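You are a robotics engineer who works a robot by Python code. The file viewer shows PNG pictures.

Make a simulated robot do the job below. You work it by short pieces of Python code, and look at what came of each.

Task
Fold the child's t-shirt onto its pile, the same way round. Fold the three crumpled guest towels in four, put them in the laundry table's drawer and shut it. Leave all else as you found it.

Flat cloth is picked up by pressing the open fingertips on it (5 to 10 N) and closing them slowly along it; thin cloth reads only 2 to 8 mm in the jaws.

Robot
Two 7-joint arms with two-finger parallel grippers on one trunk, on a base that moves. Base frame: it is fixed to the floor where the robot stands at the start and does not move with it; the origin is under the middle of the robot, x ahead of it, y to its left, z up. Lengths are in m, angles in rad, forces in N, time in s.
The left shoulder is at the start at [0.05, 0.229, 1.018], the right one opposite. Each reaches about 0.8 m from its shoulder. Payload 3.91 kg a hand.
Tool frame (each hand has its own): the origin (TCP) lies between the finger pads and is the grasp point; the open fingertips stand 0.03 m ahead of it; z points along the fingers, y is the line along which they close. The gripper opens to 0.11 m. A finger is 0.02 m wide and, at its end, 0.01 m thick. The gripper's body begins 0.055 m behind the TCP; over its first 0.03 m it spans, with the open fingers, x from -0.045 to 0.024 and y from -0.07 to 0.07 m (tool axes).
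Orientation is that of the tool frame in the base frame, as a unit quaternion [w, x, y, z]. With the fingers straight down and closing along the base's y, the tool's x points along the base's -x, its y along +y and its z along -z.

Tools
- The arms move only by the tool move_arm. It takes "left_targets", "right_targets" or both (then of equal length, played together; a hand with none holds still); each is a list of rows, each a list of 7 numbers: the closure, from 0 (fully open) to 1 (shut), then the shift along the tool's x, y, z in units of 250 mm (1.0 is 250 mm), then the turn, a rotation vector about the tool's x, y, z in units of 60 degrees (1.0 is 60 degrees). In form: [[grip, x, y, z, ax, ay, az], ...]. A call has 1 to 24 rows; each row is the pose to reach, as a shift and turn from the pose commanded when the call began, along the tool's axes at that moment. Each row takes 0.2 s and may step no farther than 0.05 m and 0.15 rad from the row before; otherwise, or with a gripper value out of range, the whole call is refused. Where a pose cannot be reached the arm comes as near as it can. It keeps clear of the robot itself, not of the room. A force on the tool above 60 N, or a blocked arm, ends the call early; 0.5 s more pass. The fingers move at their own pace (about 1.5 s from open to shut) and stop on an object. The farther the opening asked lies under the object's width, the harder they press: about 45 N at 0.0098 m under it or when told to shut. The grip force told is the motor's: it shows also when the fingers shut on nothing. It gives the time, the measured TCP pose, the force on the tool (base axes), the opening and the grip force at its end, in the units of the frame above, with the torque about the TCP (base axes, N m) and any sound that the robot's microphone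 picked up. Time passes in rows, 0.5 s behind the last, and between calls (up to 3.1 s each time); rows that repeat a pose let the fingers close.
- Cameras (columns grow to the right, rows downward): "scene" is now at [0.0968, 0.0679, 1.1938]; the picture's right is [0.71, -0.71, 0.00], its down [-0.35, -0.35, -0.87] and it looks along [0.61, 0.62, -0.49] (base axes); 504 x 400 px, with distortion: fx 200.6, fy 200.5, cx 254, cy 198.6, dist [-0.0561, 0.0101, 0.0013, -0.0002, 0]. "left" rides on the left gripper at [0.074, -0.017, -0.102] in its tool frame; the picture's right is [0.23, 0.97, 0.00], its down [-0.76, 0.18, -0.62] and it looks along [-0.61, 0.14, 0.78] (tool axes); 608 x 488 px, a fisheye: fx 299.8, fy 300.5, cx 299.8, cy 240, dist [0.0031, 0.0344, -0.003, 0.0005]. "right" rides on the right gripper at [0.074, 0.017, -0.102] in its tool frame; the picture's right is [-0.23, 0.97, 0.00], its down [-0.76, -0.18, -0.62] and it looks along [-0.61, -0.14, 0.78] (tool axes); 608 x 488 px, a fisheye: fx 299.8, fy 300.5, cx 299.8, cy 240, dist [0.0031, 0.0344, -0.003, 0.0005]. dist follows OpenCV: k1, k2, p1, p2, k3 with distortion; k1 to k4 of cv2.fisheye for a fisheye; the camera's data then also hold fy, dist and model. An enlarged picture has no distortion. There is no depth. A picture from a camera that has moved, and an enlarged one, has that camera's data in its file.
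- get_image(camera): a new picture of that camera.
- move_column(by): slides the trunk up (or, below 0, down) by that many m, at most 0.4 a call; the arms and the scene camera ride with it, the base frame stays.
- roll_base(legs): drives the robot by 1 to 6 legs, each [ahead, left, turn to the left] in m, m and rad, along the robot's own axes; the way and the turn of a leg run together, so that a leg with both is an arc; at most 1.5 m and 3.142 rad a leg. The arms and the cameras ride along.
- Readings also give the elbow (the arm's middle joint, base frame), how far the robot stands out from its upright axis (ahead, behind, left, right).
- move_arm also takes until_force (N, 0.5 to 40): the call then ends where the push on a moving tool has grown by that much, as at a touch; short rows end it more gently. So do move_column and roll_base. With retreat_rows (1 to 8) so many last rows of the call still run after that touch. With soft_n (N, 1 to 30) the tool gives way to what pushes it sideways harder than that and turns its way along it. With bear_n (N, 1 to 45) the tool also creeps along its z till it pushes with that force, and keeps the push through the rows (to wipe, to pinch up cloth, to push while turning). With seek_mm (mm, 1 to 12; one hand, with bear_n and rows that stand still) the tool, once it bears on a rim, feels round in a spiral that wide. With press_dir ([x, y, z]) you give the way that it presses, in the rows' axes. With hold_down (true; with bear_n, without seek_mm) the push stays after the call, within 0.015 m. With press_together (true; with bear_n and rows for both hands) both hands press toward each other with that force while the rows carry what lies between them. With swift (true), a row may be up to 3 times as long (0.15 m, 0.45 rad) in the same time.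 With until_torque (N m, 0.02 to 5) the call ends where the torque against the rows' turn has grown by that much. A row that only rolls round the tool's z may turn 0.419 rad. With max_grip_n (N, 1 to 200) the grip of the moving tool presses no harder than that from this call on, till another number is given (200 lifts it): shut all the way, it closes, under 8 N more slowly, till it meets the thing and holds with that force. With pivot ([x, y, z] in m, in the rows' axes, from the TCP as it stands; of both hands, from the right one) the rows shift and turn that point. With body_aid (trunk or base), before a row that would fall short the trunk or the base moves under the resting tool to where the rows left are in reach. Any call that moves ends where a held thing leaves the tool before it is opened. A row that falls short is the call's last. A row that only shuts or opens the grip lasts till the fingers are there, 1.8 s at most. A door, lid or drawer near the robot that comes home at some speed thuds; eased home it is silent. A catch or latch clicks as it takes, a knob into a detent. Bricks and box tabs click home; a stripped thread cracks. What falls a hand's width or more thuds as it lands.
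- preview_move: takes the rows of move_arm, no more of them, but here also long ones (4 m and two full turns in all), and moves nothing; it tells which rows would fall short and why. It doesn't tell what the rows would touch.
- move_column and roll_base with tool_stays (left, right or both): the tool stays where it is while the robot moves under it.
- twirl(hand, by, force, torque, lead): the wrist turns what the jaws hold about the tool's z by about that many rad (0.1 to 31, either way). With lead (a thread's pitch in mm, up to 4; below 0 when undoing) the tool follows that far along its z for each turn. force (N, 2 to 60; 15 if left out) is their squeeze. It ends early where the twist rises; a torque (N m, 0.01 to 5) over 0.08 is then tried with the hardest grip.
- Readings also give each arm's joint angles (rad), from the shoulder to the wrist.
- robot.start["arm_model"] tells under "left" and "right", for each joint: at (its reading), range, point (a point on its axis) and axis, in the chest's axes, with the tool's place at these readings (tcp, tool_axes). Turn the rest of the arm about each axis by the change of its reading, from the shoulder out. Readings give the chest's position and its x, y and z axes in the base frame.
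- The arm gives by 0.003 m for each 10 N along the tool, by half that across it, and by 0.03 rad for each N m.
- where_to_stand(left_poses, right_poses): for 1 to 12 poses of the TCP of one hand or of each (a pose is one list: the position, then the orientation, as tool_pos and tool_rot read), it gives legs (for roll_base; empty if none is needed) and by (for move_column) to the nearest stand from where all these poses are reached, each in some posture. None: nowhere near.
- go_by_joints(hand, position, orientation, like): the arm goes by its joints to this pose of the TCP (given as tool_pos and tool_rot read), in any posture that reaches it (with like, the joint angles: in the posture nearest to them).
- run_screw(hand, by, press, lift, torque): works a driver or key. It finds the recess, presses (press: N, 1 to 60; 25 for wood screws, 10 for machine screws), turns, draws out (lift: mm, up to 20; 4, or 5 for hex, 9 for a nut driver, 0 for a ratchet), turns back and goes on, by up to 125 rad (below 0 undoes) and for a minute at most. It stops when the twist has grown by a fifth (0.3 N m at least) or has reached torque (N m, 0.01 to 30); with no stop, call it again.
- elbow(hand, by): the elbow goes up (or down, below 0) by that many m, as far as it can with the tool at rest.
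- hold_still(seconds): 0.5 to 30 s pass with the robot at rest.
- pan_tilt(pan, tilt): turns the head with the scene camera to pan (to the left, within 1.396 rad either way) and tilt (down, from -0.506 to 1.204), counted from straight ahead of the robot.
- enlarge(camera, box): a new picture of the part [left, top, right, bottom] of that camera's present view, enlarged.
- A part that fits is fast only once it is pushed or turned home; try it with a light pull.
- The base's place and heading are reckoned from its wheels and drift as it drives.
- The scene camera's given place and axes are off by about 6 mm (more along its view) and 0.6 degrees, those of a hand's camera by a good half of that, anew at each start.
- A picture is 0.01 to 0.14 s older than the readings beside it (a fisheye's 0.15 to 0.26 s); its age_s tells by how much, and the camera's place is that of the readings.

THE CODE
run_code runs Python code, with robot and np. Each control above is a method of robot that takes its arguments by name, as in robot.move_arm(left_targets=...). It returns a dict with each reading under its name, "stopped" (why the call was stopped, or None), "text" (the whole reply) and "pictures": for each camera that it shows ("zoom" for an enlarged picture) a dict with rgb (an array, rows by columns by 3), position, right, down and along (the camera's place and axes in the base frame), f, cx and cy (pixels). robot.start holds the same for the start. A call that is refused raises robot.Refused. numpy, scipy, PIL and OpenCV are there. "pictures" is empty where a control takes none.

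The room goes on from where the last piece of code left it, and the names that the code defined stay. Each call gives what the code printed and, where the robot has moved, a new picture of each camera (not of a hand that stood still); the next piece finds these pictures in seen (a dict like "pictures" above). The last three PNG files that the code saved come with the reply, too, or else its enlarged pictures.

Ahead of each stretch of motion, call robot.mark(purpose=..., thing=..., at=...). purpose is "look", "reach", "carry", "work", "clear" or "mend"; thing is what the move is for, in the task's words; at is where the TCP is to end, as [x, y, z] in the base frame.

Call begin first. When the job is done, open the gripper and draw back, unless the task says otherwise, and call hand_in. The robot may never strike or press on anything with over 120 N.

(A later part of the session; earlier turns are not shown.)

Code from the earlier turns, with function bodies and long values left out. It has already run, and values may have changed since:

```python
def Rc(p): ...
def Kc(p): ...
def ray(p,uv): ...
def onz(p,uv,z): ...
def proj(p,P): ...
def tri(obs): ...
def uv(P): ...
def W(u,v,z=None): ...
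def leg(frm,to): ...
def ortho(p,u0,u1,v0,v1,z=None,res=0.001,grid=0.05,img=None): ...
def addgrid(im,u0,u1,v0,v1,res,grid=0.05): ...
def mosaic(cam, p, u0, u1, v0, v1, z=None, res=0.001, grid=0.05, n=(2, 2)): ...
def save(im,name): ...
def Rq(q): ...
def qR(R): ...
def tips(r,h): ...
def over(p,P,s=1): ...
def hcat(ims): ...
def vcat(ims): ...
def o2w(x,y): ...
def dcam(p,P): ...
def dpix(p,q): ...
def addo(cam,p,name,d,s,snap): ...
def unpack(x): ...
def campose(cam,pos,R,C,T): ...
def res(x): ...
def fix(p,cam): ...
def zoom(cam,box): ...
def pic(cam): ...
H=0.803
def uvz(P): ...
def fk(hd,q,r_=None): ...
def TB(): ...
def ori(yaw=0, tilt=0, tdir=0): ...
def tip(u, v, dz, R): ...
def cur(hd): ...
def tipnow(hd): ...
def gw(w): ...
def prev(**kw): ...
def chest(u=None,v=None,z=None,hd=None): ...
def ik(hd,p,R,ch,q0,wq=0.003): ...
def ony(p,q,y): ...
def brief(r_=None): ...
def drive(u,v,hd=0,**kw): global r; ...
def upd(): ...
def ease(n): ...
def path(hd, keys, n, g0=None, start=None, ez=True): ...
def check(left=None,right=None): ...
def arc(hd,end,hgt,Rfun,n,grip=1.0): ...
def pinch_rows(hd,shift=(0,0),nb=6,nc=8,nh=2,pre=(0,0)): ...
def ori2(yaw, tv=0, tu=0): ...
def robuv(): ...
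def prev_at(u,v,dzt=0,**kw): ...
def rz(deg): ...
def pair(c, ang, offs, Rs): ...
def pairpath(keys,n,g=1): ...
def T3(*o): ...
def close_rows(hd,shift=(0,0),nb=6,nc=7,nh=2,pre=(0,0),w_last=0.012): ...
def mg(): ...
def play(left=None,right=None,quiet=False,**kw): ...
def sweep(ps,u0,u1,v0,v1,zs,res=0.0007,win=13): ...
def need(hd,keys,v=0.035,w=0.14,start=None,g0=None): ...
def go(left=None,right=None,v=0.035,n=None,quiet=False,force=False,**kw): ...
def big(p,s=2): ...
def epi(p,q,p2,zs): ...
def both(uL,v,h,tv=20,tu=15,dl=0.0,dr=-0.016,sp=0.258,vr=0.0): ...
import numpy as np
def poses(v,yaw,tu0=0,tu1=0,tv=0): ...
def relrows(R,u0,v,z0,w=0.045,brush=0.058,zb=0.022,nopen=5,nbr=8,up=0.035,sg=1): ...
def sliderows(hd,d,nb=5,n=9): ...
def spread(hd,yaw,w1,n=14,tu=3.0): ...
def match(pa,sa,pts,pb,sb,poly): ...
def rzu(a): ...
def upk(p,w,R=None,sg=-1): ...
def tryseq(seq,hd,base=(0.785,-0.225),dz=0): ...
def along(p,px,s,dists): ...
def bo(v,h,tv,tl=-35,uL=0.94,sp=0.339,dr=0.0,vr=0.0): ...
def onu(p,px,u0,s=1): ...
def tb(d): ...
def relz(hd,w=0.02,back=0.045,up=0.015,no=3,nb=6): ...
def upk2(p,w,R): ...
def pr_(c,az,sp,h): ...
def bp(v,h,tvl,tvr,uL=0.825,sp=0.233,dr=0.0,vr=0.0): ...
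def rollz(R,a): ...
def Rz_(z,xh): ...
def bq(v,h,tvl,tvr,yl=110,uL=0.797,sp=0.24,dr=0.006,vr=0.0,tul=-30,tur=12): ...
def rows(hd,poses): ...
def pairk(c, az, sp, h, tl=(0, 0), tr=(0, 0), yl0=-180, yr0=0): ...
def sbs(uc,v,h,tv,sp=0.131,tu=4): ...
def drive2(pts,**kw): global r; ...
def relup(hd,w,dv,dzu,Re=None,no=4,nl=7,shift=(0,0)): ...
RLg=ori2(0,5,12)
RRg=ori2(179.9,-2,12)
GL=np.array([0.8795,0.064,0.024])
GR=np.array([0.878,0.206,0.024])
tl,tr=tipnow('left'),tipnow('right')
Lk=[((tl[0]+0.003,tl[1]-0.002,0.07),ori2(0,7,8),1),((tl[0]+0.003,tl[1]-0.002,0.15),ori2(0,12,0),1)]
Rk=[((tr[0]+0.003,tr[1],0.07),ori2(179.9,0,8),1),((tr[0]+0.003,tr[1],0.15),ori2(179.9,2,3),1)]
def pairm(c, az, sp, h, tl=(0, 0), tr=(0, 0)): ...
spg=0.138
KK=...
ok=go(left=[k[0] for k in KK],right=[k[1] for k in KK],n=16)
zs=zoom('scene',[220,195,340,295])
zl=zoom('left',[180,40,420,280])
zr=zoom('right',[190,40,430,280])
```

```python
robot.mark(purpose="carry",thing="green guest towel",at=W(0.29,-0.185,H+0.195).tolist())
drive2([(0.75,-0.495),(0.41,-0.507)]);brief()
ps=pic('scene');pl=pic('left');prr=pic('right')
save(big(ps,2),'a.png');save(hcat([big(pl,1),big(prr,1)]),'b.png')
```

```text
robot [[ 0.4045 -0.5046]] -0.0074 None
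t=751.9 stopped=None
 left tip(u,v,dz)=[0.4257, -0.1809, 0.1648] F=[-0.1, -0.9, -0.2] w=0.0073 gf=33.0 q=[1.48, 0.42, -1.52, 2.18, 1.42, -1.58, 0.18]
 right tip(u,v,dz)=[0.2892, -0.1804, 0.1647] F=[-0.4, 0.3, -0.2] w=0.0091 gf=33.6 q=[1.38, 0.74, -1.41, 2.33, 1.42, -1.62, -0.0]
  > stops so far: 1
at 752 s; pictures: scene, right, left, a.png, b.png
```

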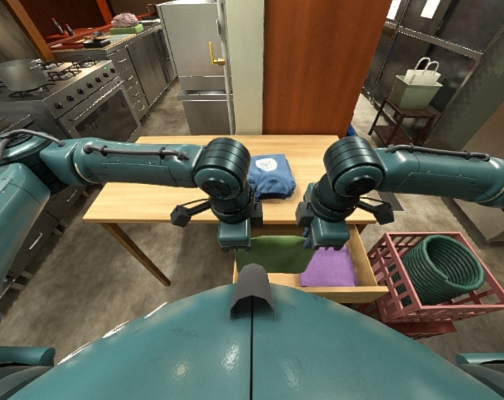

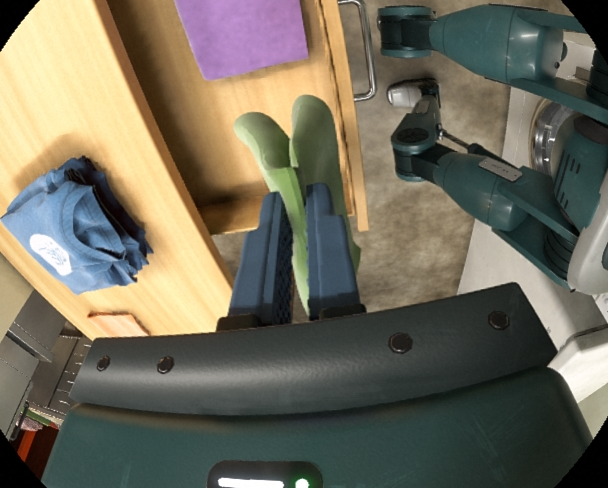

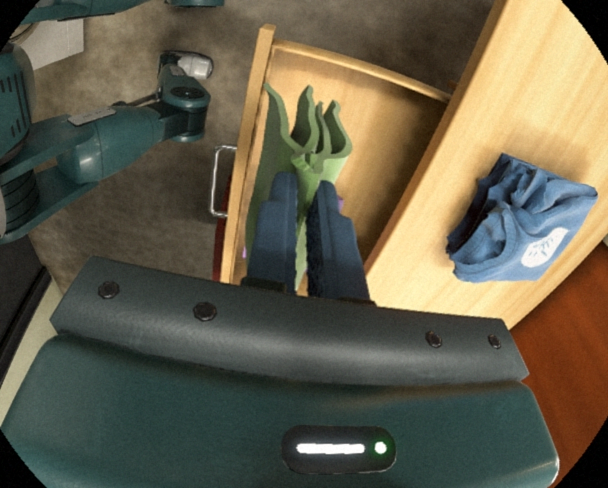

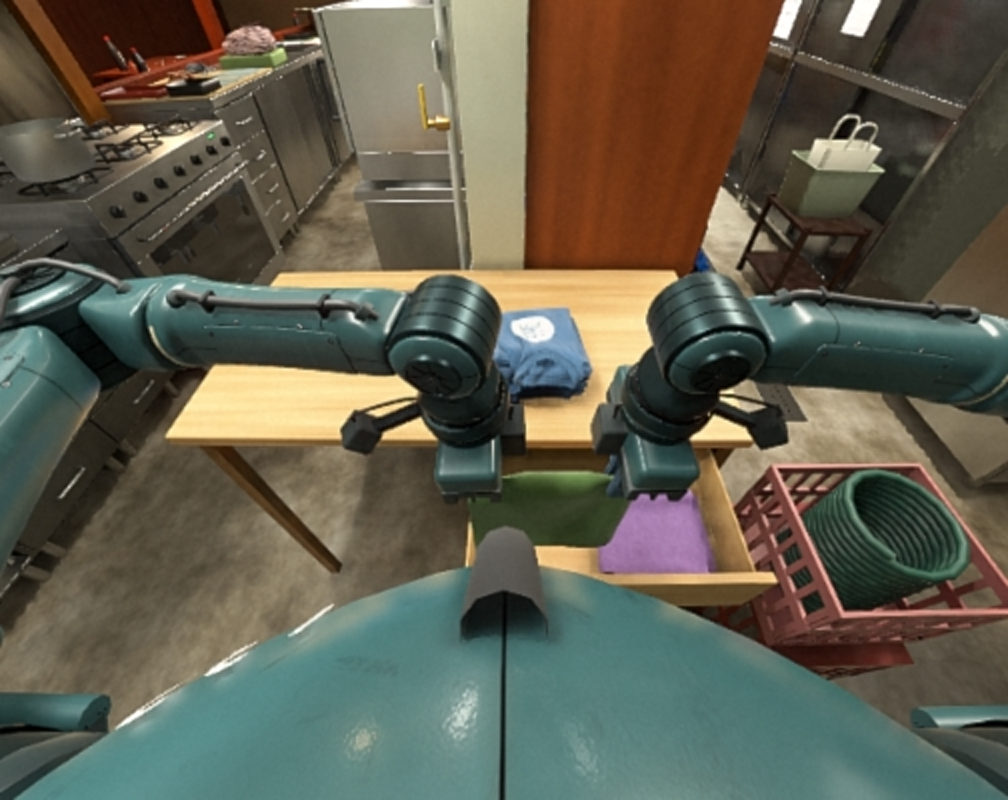

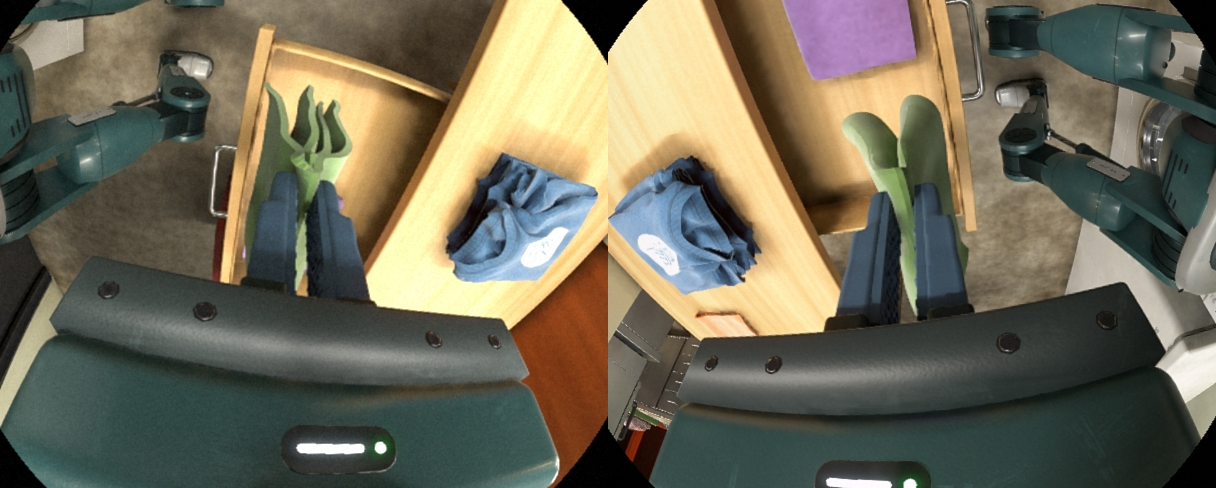

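```python
zl=zoom('left',[240,10,470,130]);save(big(zl,2),'a.png')
m=mosaic('left',pl,0.2,0.52,-0.26,0.02,z=H-0.0485,res=0.0004,grid=0.02,n=(2,2))
m2=mosaic('right',prr,0.2,0.52,-0.26,0.02,z=H-0.115,res=0.0004,grid=0.02,n=(2,2));save(hcat([m,m2]),'b.png')
print('table edge (left)',np.round(uv(onz(pl,np.array([[506,0],[445,145],[368,272]]),H)),4),'right',np.round(uv(onz(prr,np.array([[92,0],[150,145],[225,300]]),H)),4))
print('panel',np.round(uv(onz(pl,np.array([[275,27],[260,27]]),H-0.034)),4))
```

```text
table edge (left) [[ 0.5919 -0.0043]
 [ 0.4188  0.0007]
 [ 0.1976 -0.0107]] right [[ 0.1167 -0.0071]
 [ 0.2852  0.0018]
 [ 0.5683  0.0261]]
panel [[ 0.4863 -0.2089]
 [ 0.4837 -0.2233]]
at 753 s; pictures: a.png, b.png
```

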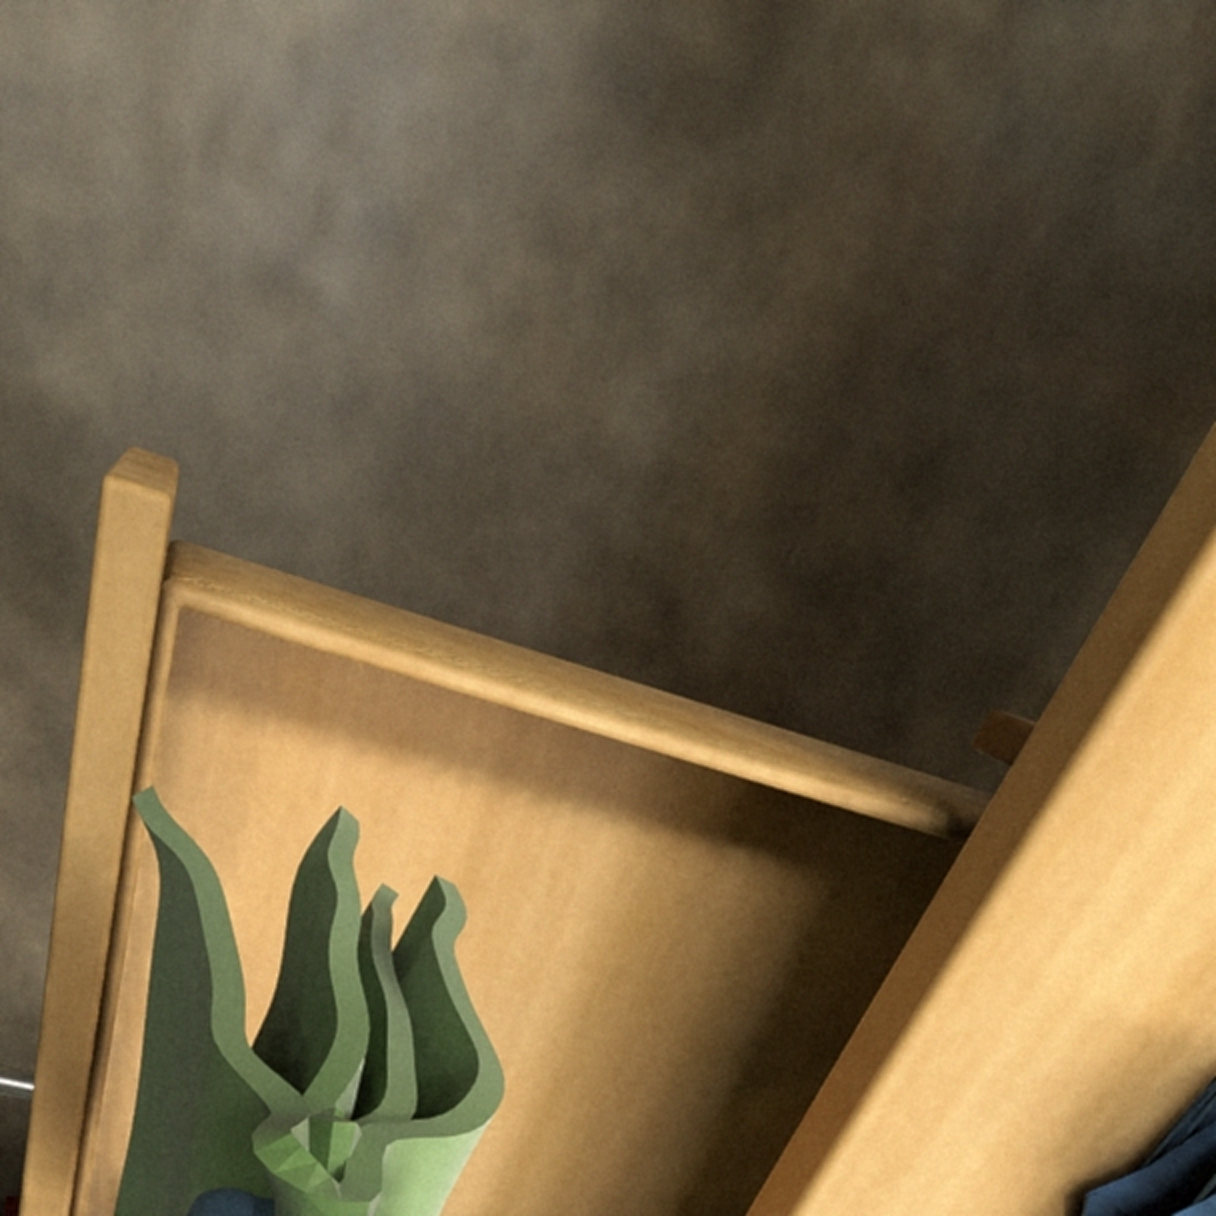

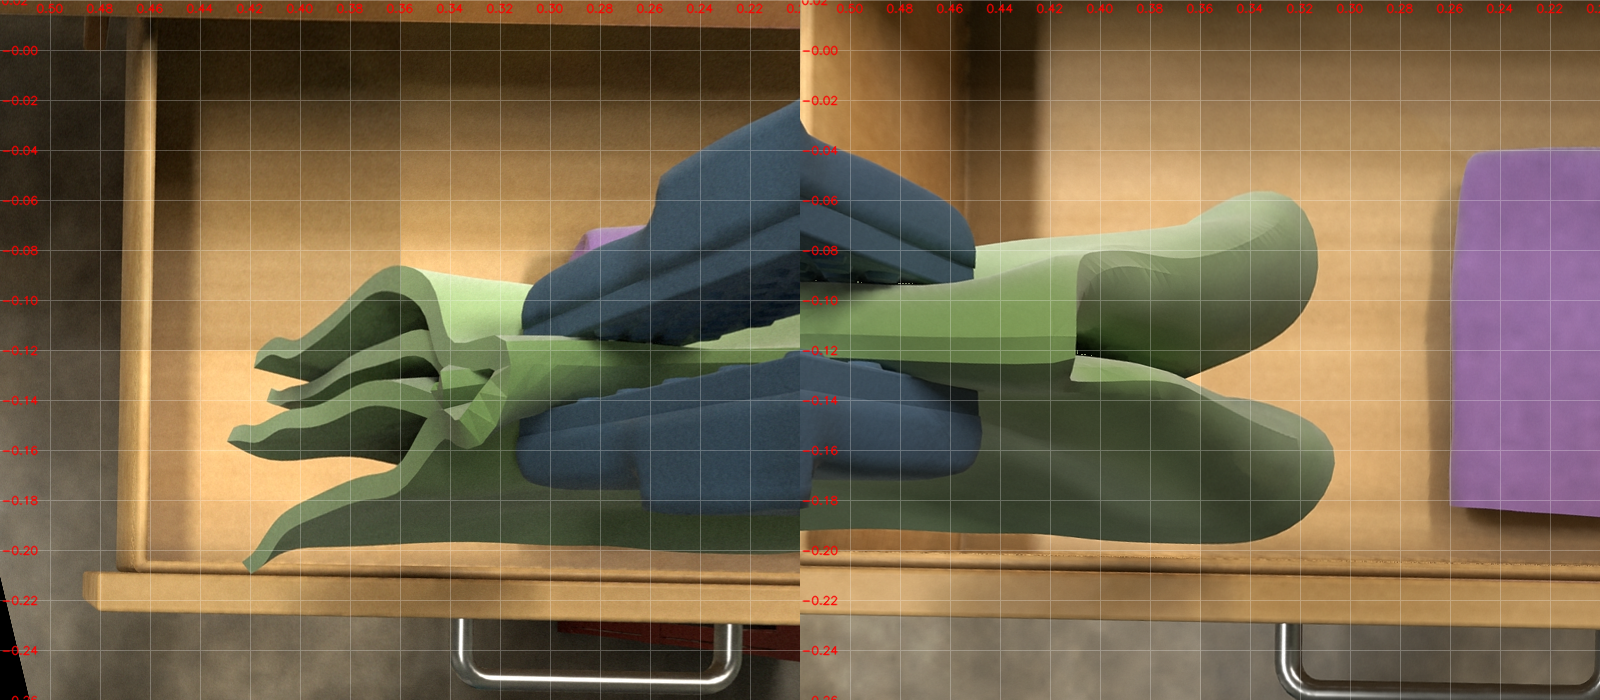

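```python
uc=0.355
def sbs2(uc,v,h,tv,sp=0.1365,tu=4,sk=0.002):
    return ((uc+sp/2,v+sk/2,h),ori2(-90,tv,-tu),1),((uc-sp/2,v-sk/2,h),ori2(90,tv,tu),1)
KK=[sbs2(uc,-0.245,0.13,-3),sbs2(uc,-0.277,0.085,-9),sbs2(uc,-0.268,0.055,-11),sbs2(uc,-0.215,0.03,-12),sbs2(uc,-0.155,-0.02,-12),sbs2(uc,-0.10,-0.058,-3),sbs2(uc,-0.068,-0.098,13)]
robot.mark(purpose="carry",thing="green guest towel",at=tip(*KK[-1][1][0],KK[-1][1][1]).tolist())
ok=go(left=[k[0] for k in KK],right=[k[1] for k in KK],n=24);print(ok)
ps=pic('scene');pl=pic('left');prr=pic('right')
save(hcat([pl['rgb'],prr['rgb']]),'b.png')
```

```text
t=757.8 stopped=None
 left tip(u,v,dz)=[0.4224, -0.0671, -0.0976] F=[-0.3, -0.3, 0.4] w=0.0070 gf=31.1 q=[1.07, 0.29, -1.84, 1.48, 0.85, -1.06, -0.09]
 right tip(u,v,dz)=[0.2863, -0.0686, -0.0979] F=[-0.9, -0.5, 0.3] w=0.0088 gf=32.8 q=[0.95, 0.57, -1.67, 1.63, 0.78, -1.06, -0.28]
  > left joints allow a turn about the tool's z of: [3.316, -3.84]
  > right joints allow a turn about the tool's z of: [4.189, -3.316]
  > stops so far: 1
True
at 758 s; pictures: scene, right, left, b.png
```

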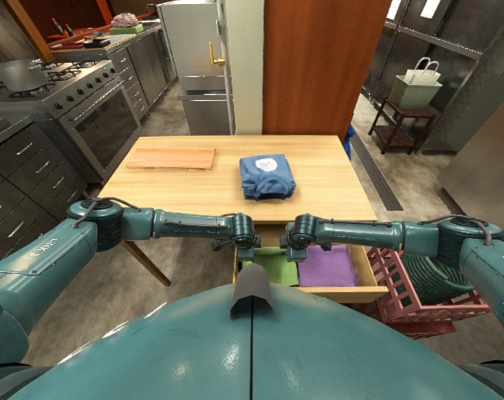

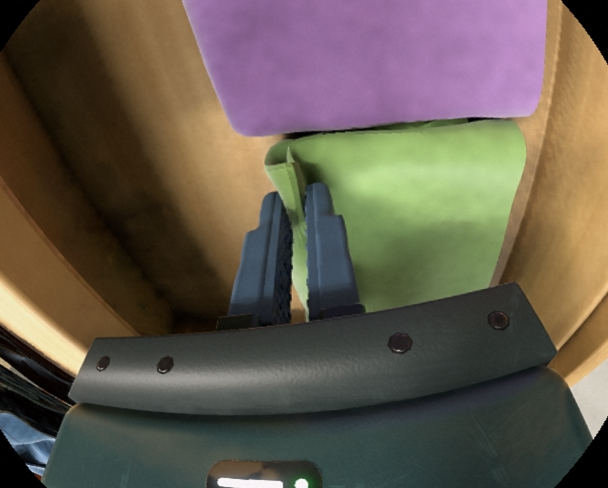

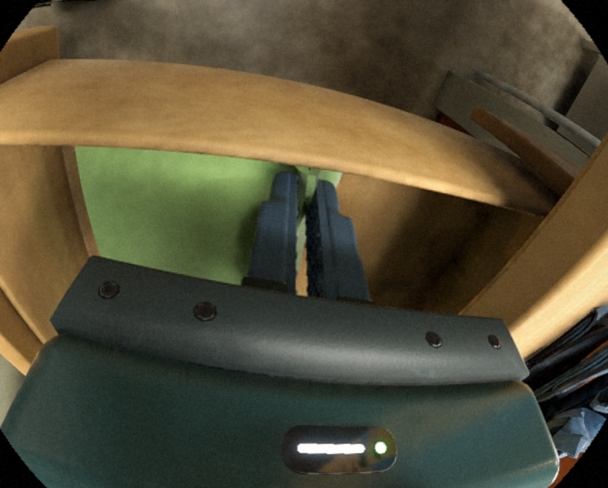

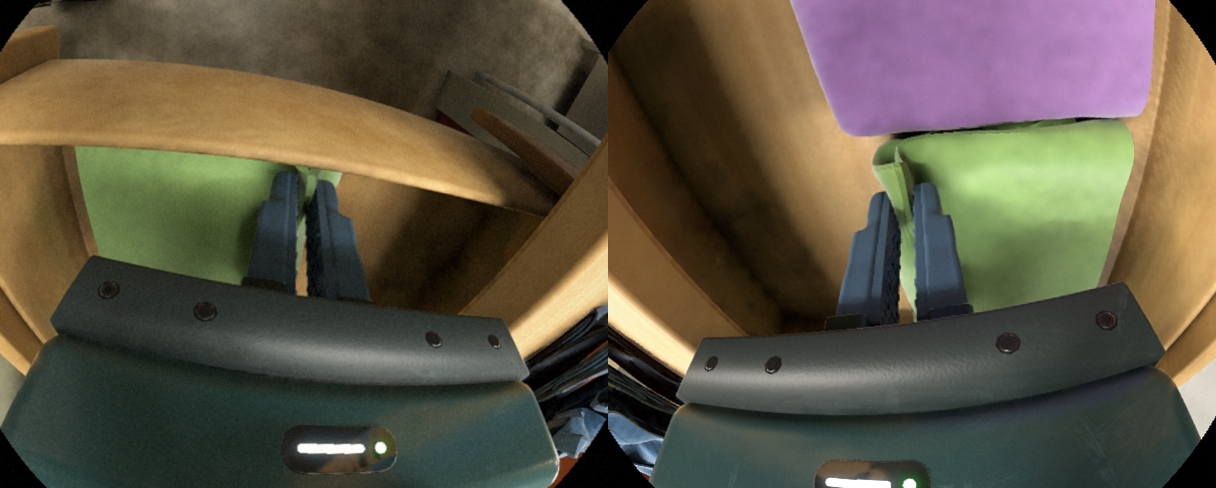

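```python
A=relup('left',0.04,(0.0,-0.03),0.16,shift=(0,0.003));B=relup('right',0.04,(0.0,-0.03),0.16,shift=(0,0.003))
robot.mark(purpose="clear",thing="green guest towel",at=B[-1][0].tolist())
if check(A,B): play(A,B)
ps=pic('scene');pl=pic('left');prr=pic('right')
save(hcat([pl['rgb'],prr['rgb']]),'a.png')
m=mosaic('left',pl,0.2,0.5,-0.24,0.0,z=H-0.115,res=0.0003,grid=0.02,n=(2,2));save(m,'b.png')
m=mosaic('right',prr,0.2,0.5,-0.24,0.0,z=H-0.115,res=0.0003,grid=0.02,n=(2,2));save(m,'c.png')
```

```text
every row is in reach
t=762.1 stopped=None
 left tip(u,v,dz)=[0.4232, -0.0941, 0.0623] F=[-0.1, -0.5, -0.2] w=0.0395 gf=0.1 q=[1.32, 0.41, -1.69, 1.92, 1.04, -1.38, 0.02]
 right tip(u,v,dz)=[0.2876, -0.0957, 0.0609] F=[0.0, -0.4, 0.1] w=0.0399 gf=0.1 q=[1.18, 0.71, -1.55, 2.07, 0.99, -1.4, -0.18]
  > left joints allow a turn about the tool's z of: [3.316, -3.84]
  > right joints allow a turn about the tool's z of: [4.014, -3.142]
  > stops so far: 1
at 762 s; pictures: scene, right, left, a.png, b.png, c.png
```

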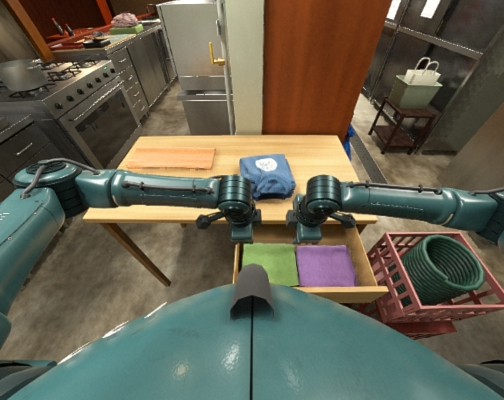

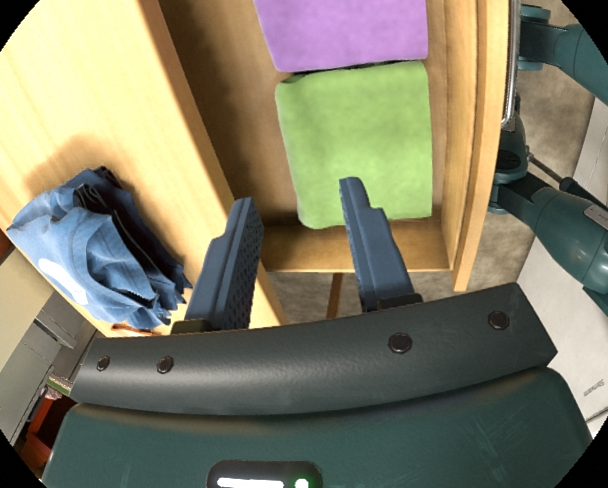

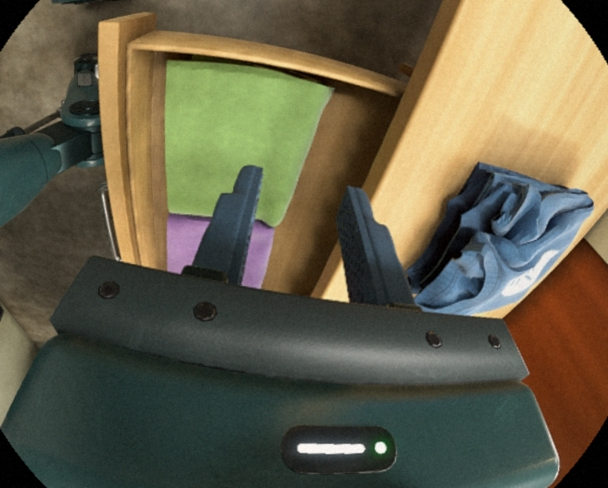

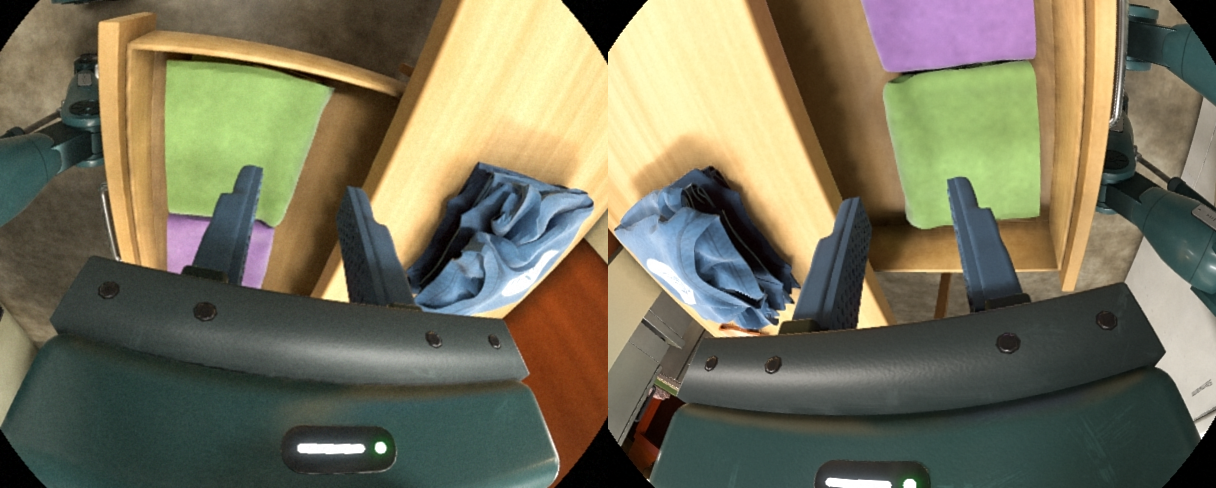

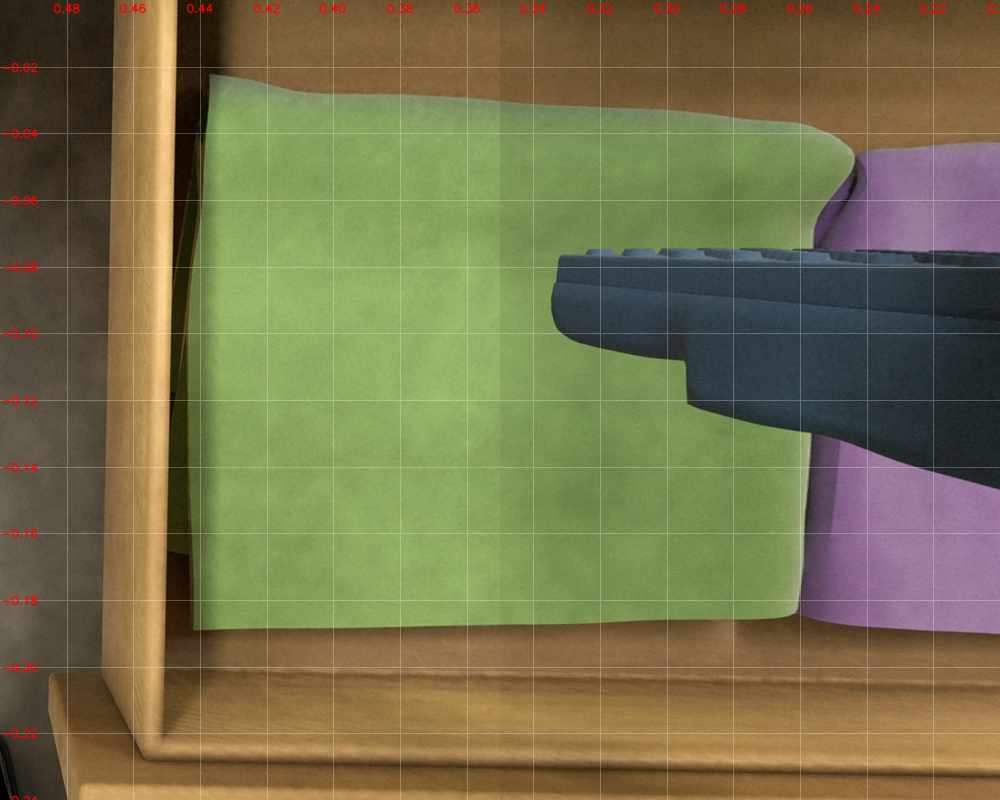

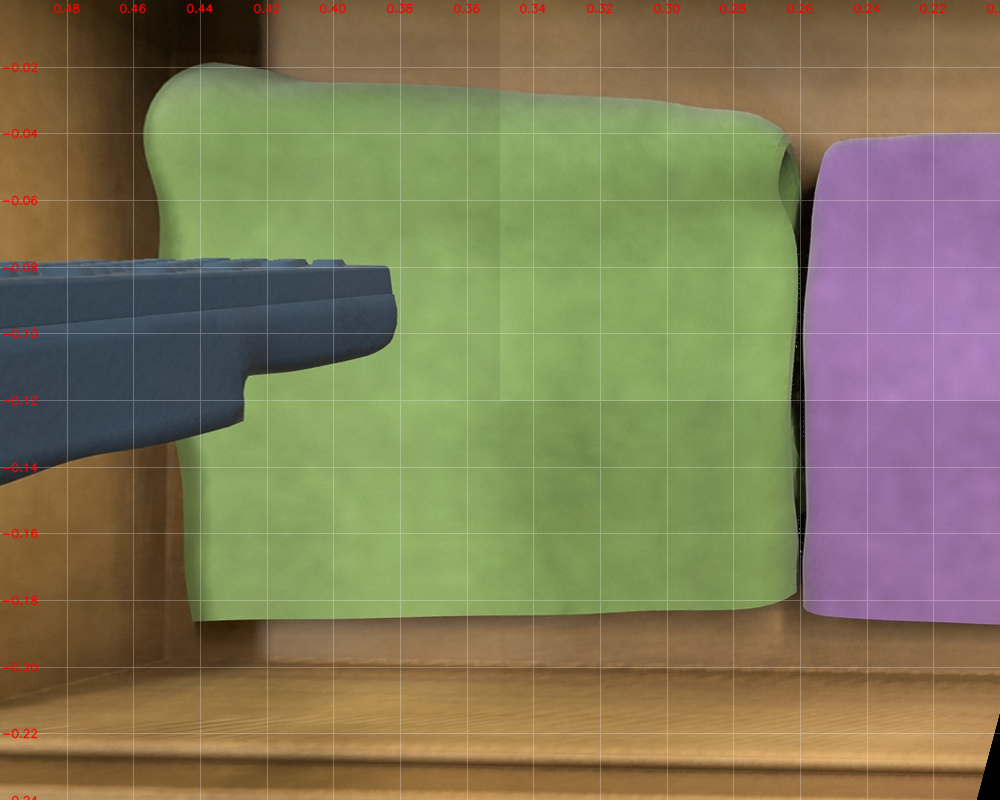

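```python
zl=zoom('left',[150,20,350,130]);save(big(zl,2),'a.png')
zr=zoom('right',[340,30,460,110]);save(big(zr,2),'b.png')
zs=zoom('scene',[235,235,305,295]);save(big(zs,2),'c.png')
```

```text
at 762 s; pictures: a.png, b.png, c.png
```

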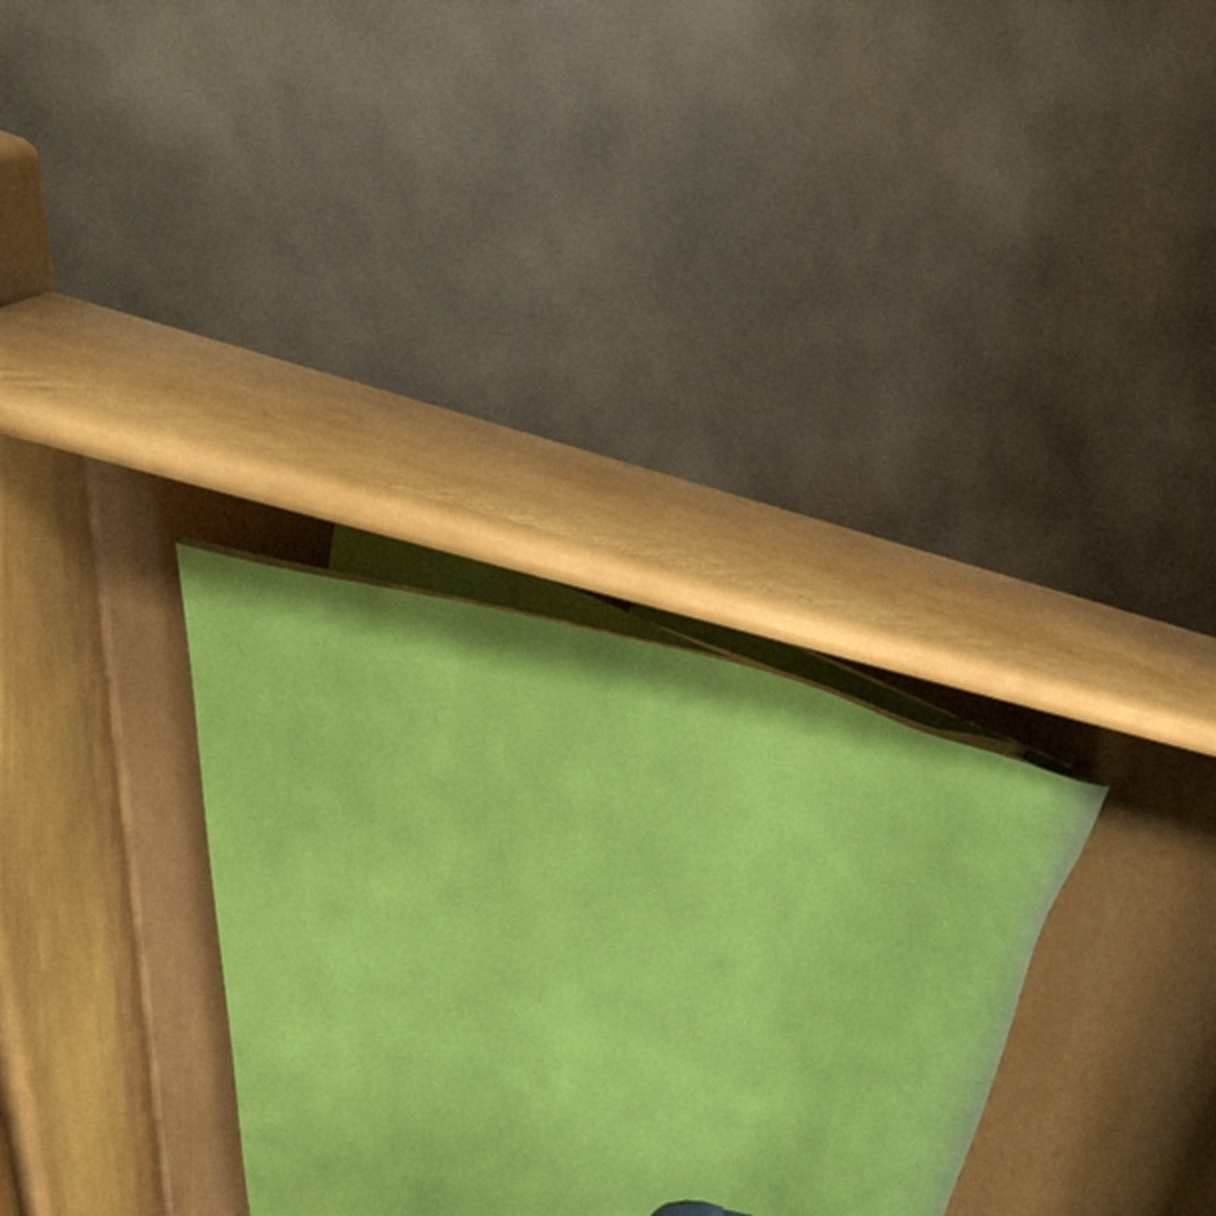

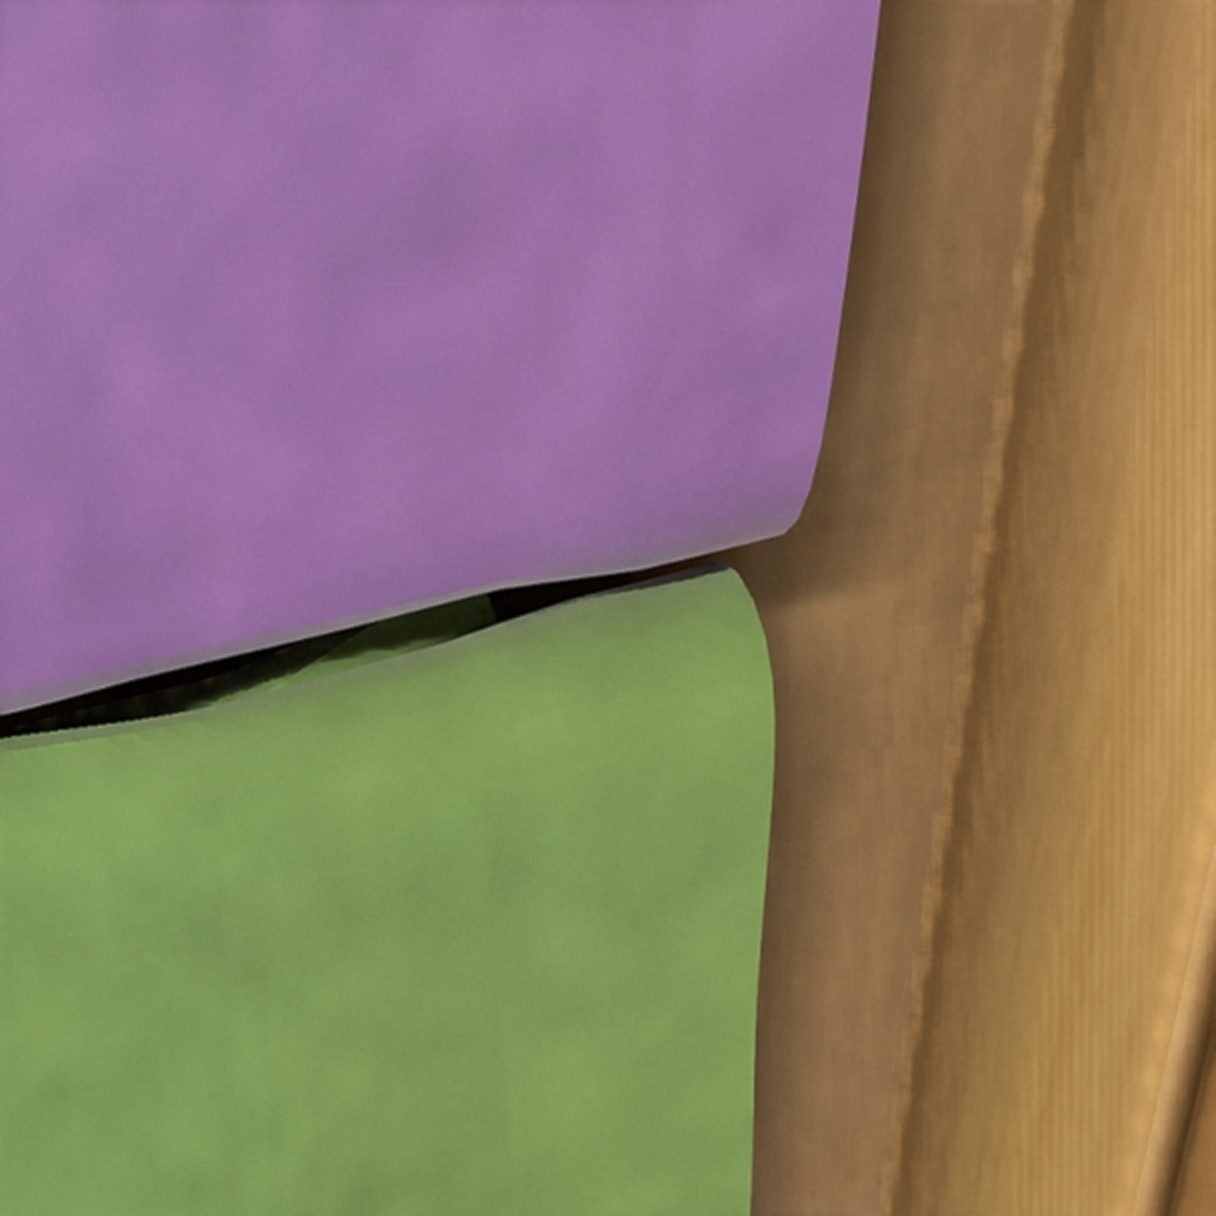

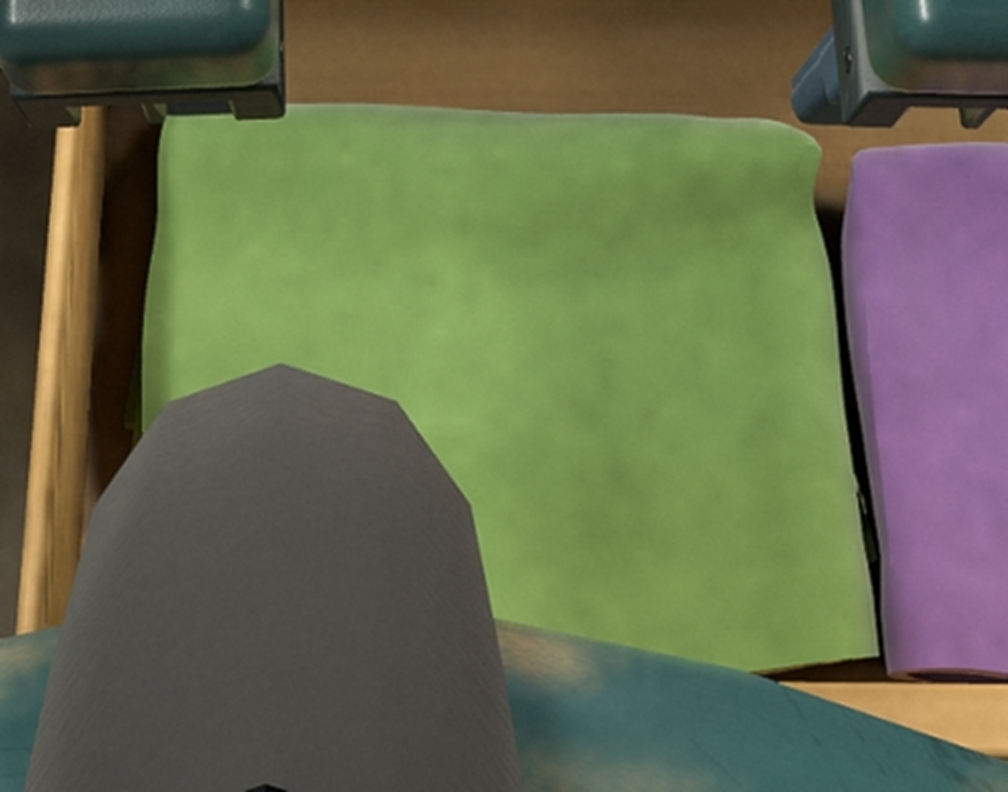

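```python
f=lambda p,px,z:np.round(uv(onz(p,np.array(px)/2,H+z)),4)
print('top corner',f(zl,[[178,545]],-0.118),'second',f(zl,[[330,565]],-0.122),'low',f(zl,[[630,607]],-0.127),'fold',f(zl,[[1108,787],[1025,755],[1070,772]],-0.115))
print('right: top',f(zr,[[735,572]],-0.118),'low',f(zr,[[495,605]],-0.124))
print('scene sliver',f(zs,[[128,428]],-0.127),f(zs,[[874,560]],-0.125),f(zs,[[878,655]],-0.118))
z2=zoom('left',[175,45,265,90]);z3=zoom('left',[255,50,345,110]);z4=zoom('scene',[237,255,257,280])
en=lambda z:np.clip(255*(z['rgb']/255.)**0.5,0,255).astype(np.uint8)
save(hcat([en(z2),en(z3)]),'a.png');save(en(z4),'b.png')
```

```text
top corner [[ 0.4411 -0.189 ]] second [[ 0.4425 -0.1665]] low [[ 0.4459 -0.1167]] fold [[ 0.4372 -0.0221]
 [ 0.4395 -0.0408]
 [ 0.4383 -0.0308]]
right: top [[ 0.2622 -0.1781]] low [[ 0.2614 -0.1548]]
scene sliver [[ 0.4505 -0.1159]] [[ 0.2578 -0.1538]] [[ 0.262  -0.1795]]
at 762 s; pictures: a.png, b.png
```

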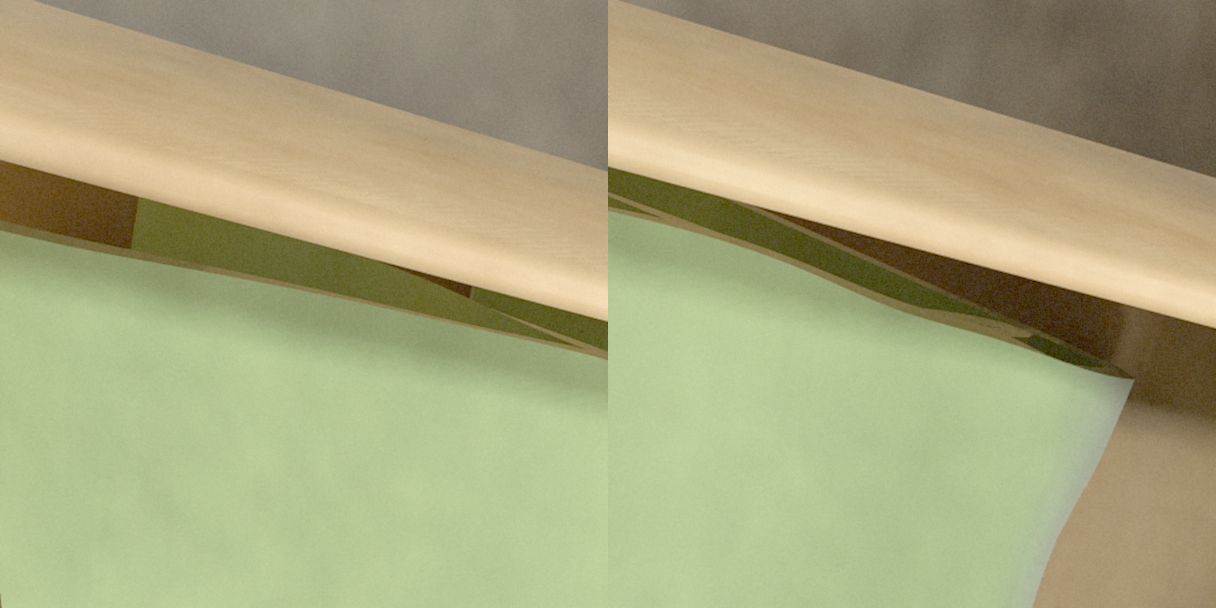

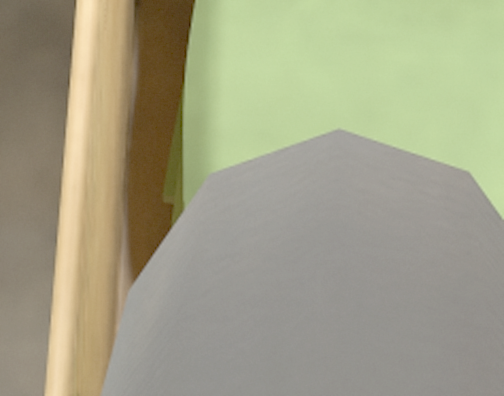

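```python
RRc=ori2(-3,-4,0)
RLw=ori2(-90,20,-65)
Lk=[((0.52,-0.11,0.14),ori2(-90,16,-30),gw(0.04)),((0.66,-0.10,0.23),RLw,gw(0.04))]
Rk=[((0.34,-0.14,0.065),ori2(45,4,2),gw(0.035)),((0.4155,-0.181,0.035),RRc,gw(0.029))]
robot.mark(purpose="mend",thing="green guest towel",at=tip(0.4155,-0.181,-0.125,RRc).tolist())
print(tryseq([(k[0],k[1]) for k in Rk]+[((0.4155,-0.181,-0.13),RRc),((0.39,-0.14,0.05),RRc),((0.39,-0.10,0.3),ori2(0,20,0)),((0.40,-0.05,0.47),ori2(0,35,5))],'right',base=tuple(robuv())))
ok=go(left=Lk,right=Rk,n=14);print(ok)
prr=pic('right');ps=pic('scene')
m=mosaic('right',prr,0.34,0.50,-0.24,-0.10,z=H-0.114,res=0.00018,grid=0.01,n=(1,1));save(m,'a.png')
```

```text
right hand would fall short: row 2, 3, 4, 5, 6 (row 2: the arm would meet the other arm; short by 0.056 m and 0.524 rad; another posture of the arm reaches the last pose; with body_aid the robot looks for a place from which the rows are in reach)
t=765.5 stopped=None
 left tip(u,v,dz)=[0.6605, -0.0998, 0.2288] F=[-0.3, -0.2, 0.1] w=0.0395 gf=0.0 q=[1.14, 1.63, -1.42, 2.01, 2.73, -0.76, -1.68]
 right tip(u,v,dz)=[0.4156, -0.1804, 0.0353] F=[-0.1, -0.3, -0.2] w=0.0308 gf=0.0 q=[0.93, 0.23, -1.38, 1.84, 1.05, -1.74, 1.55]
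  > left joints allow a turn about the tool's z of: [1.222, -4.712]
  > right joints allow a turn about the tool's z of: [1.571, -4.712]
  > stops so far: 1
True
at 766 s; pictures: scene, right, left, a.png
```

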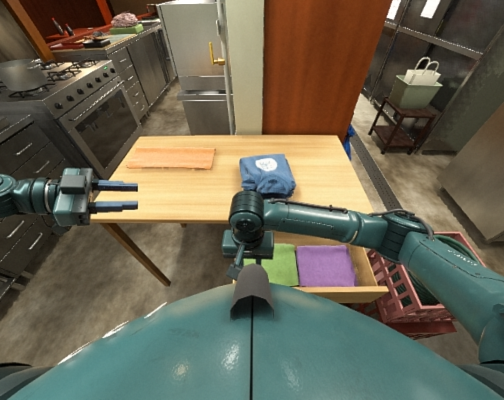

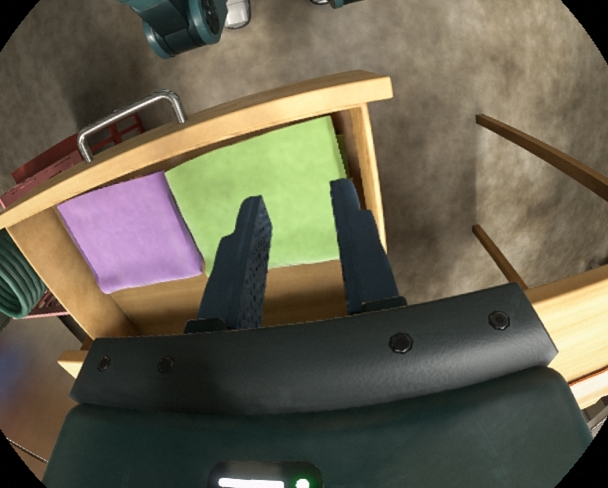

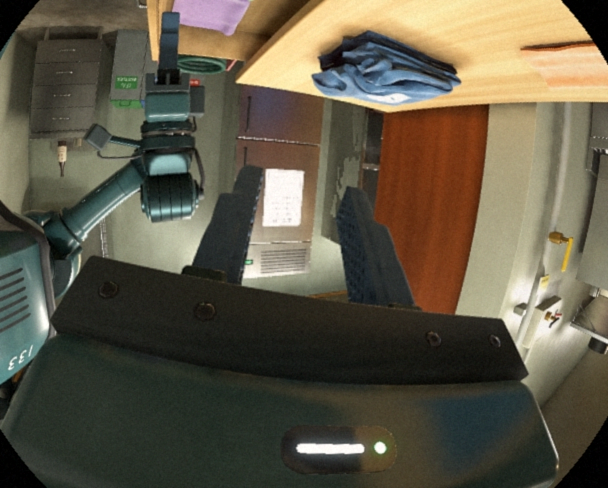

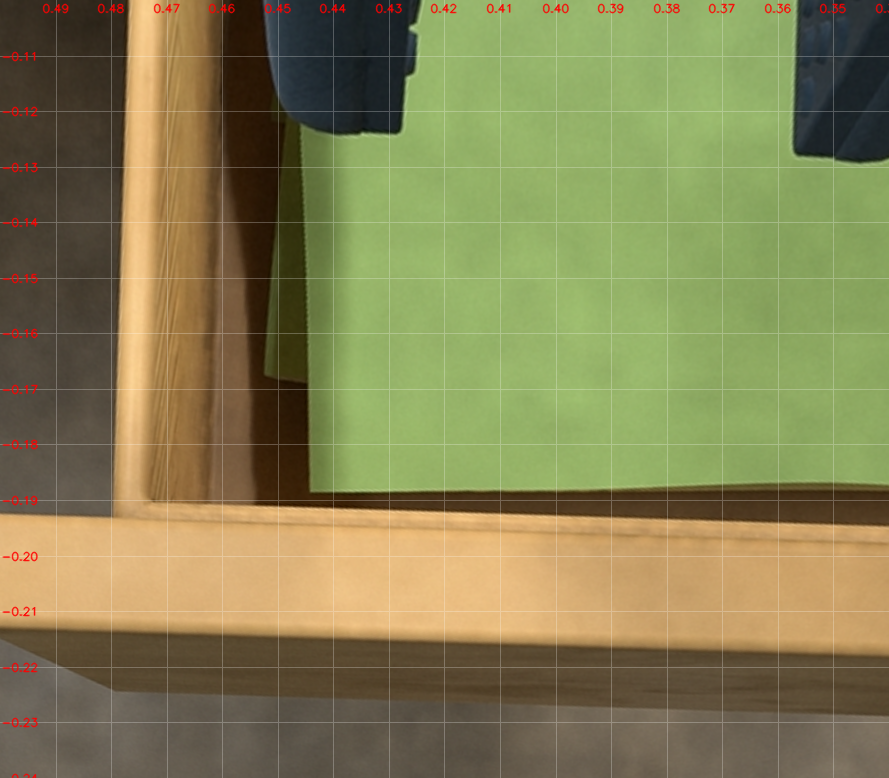

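```python
z2=zoom('right',[270,95,370,155]);z3=zoom('right',[155,120,275,200])
save(hcat([en(z2),en(z3)]),'a.png')
print(tryseq([((0.4165,-0.182,-0.13),RRc),((0.39,-0.14,0.05),RRc),((0.39,-0.10,0.3),ori2(0,20,0)),((0.40,-0.05,0.47),ori2(0,35,5))],'right',base=tuple(robuv())))
```

```text
every row is in reach
at 766 s; pictures: scene, a.png
```

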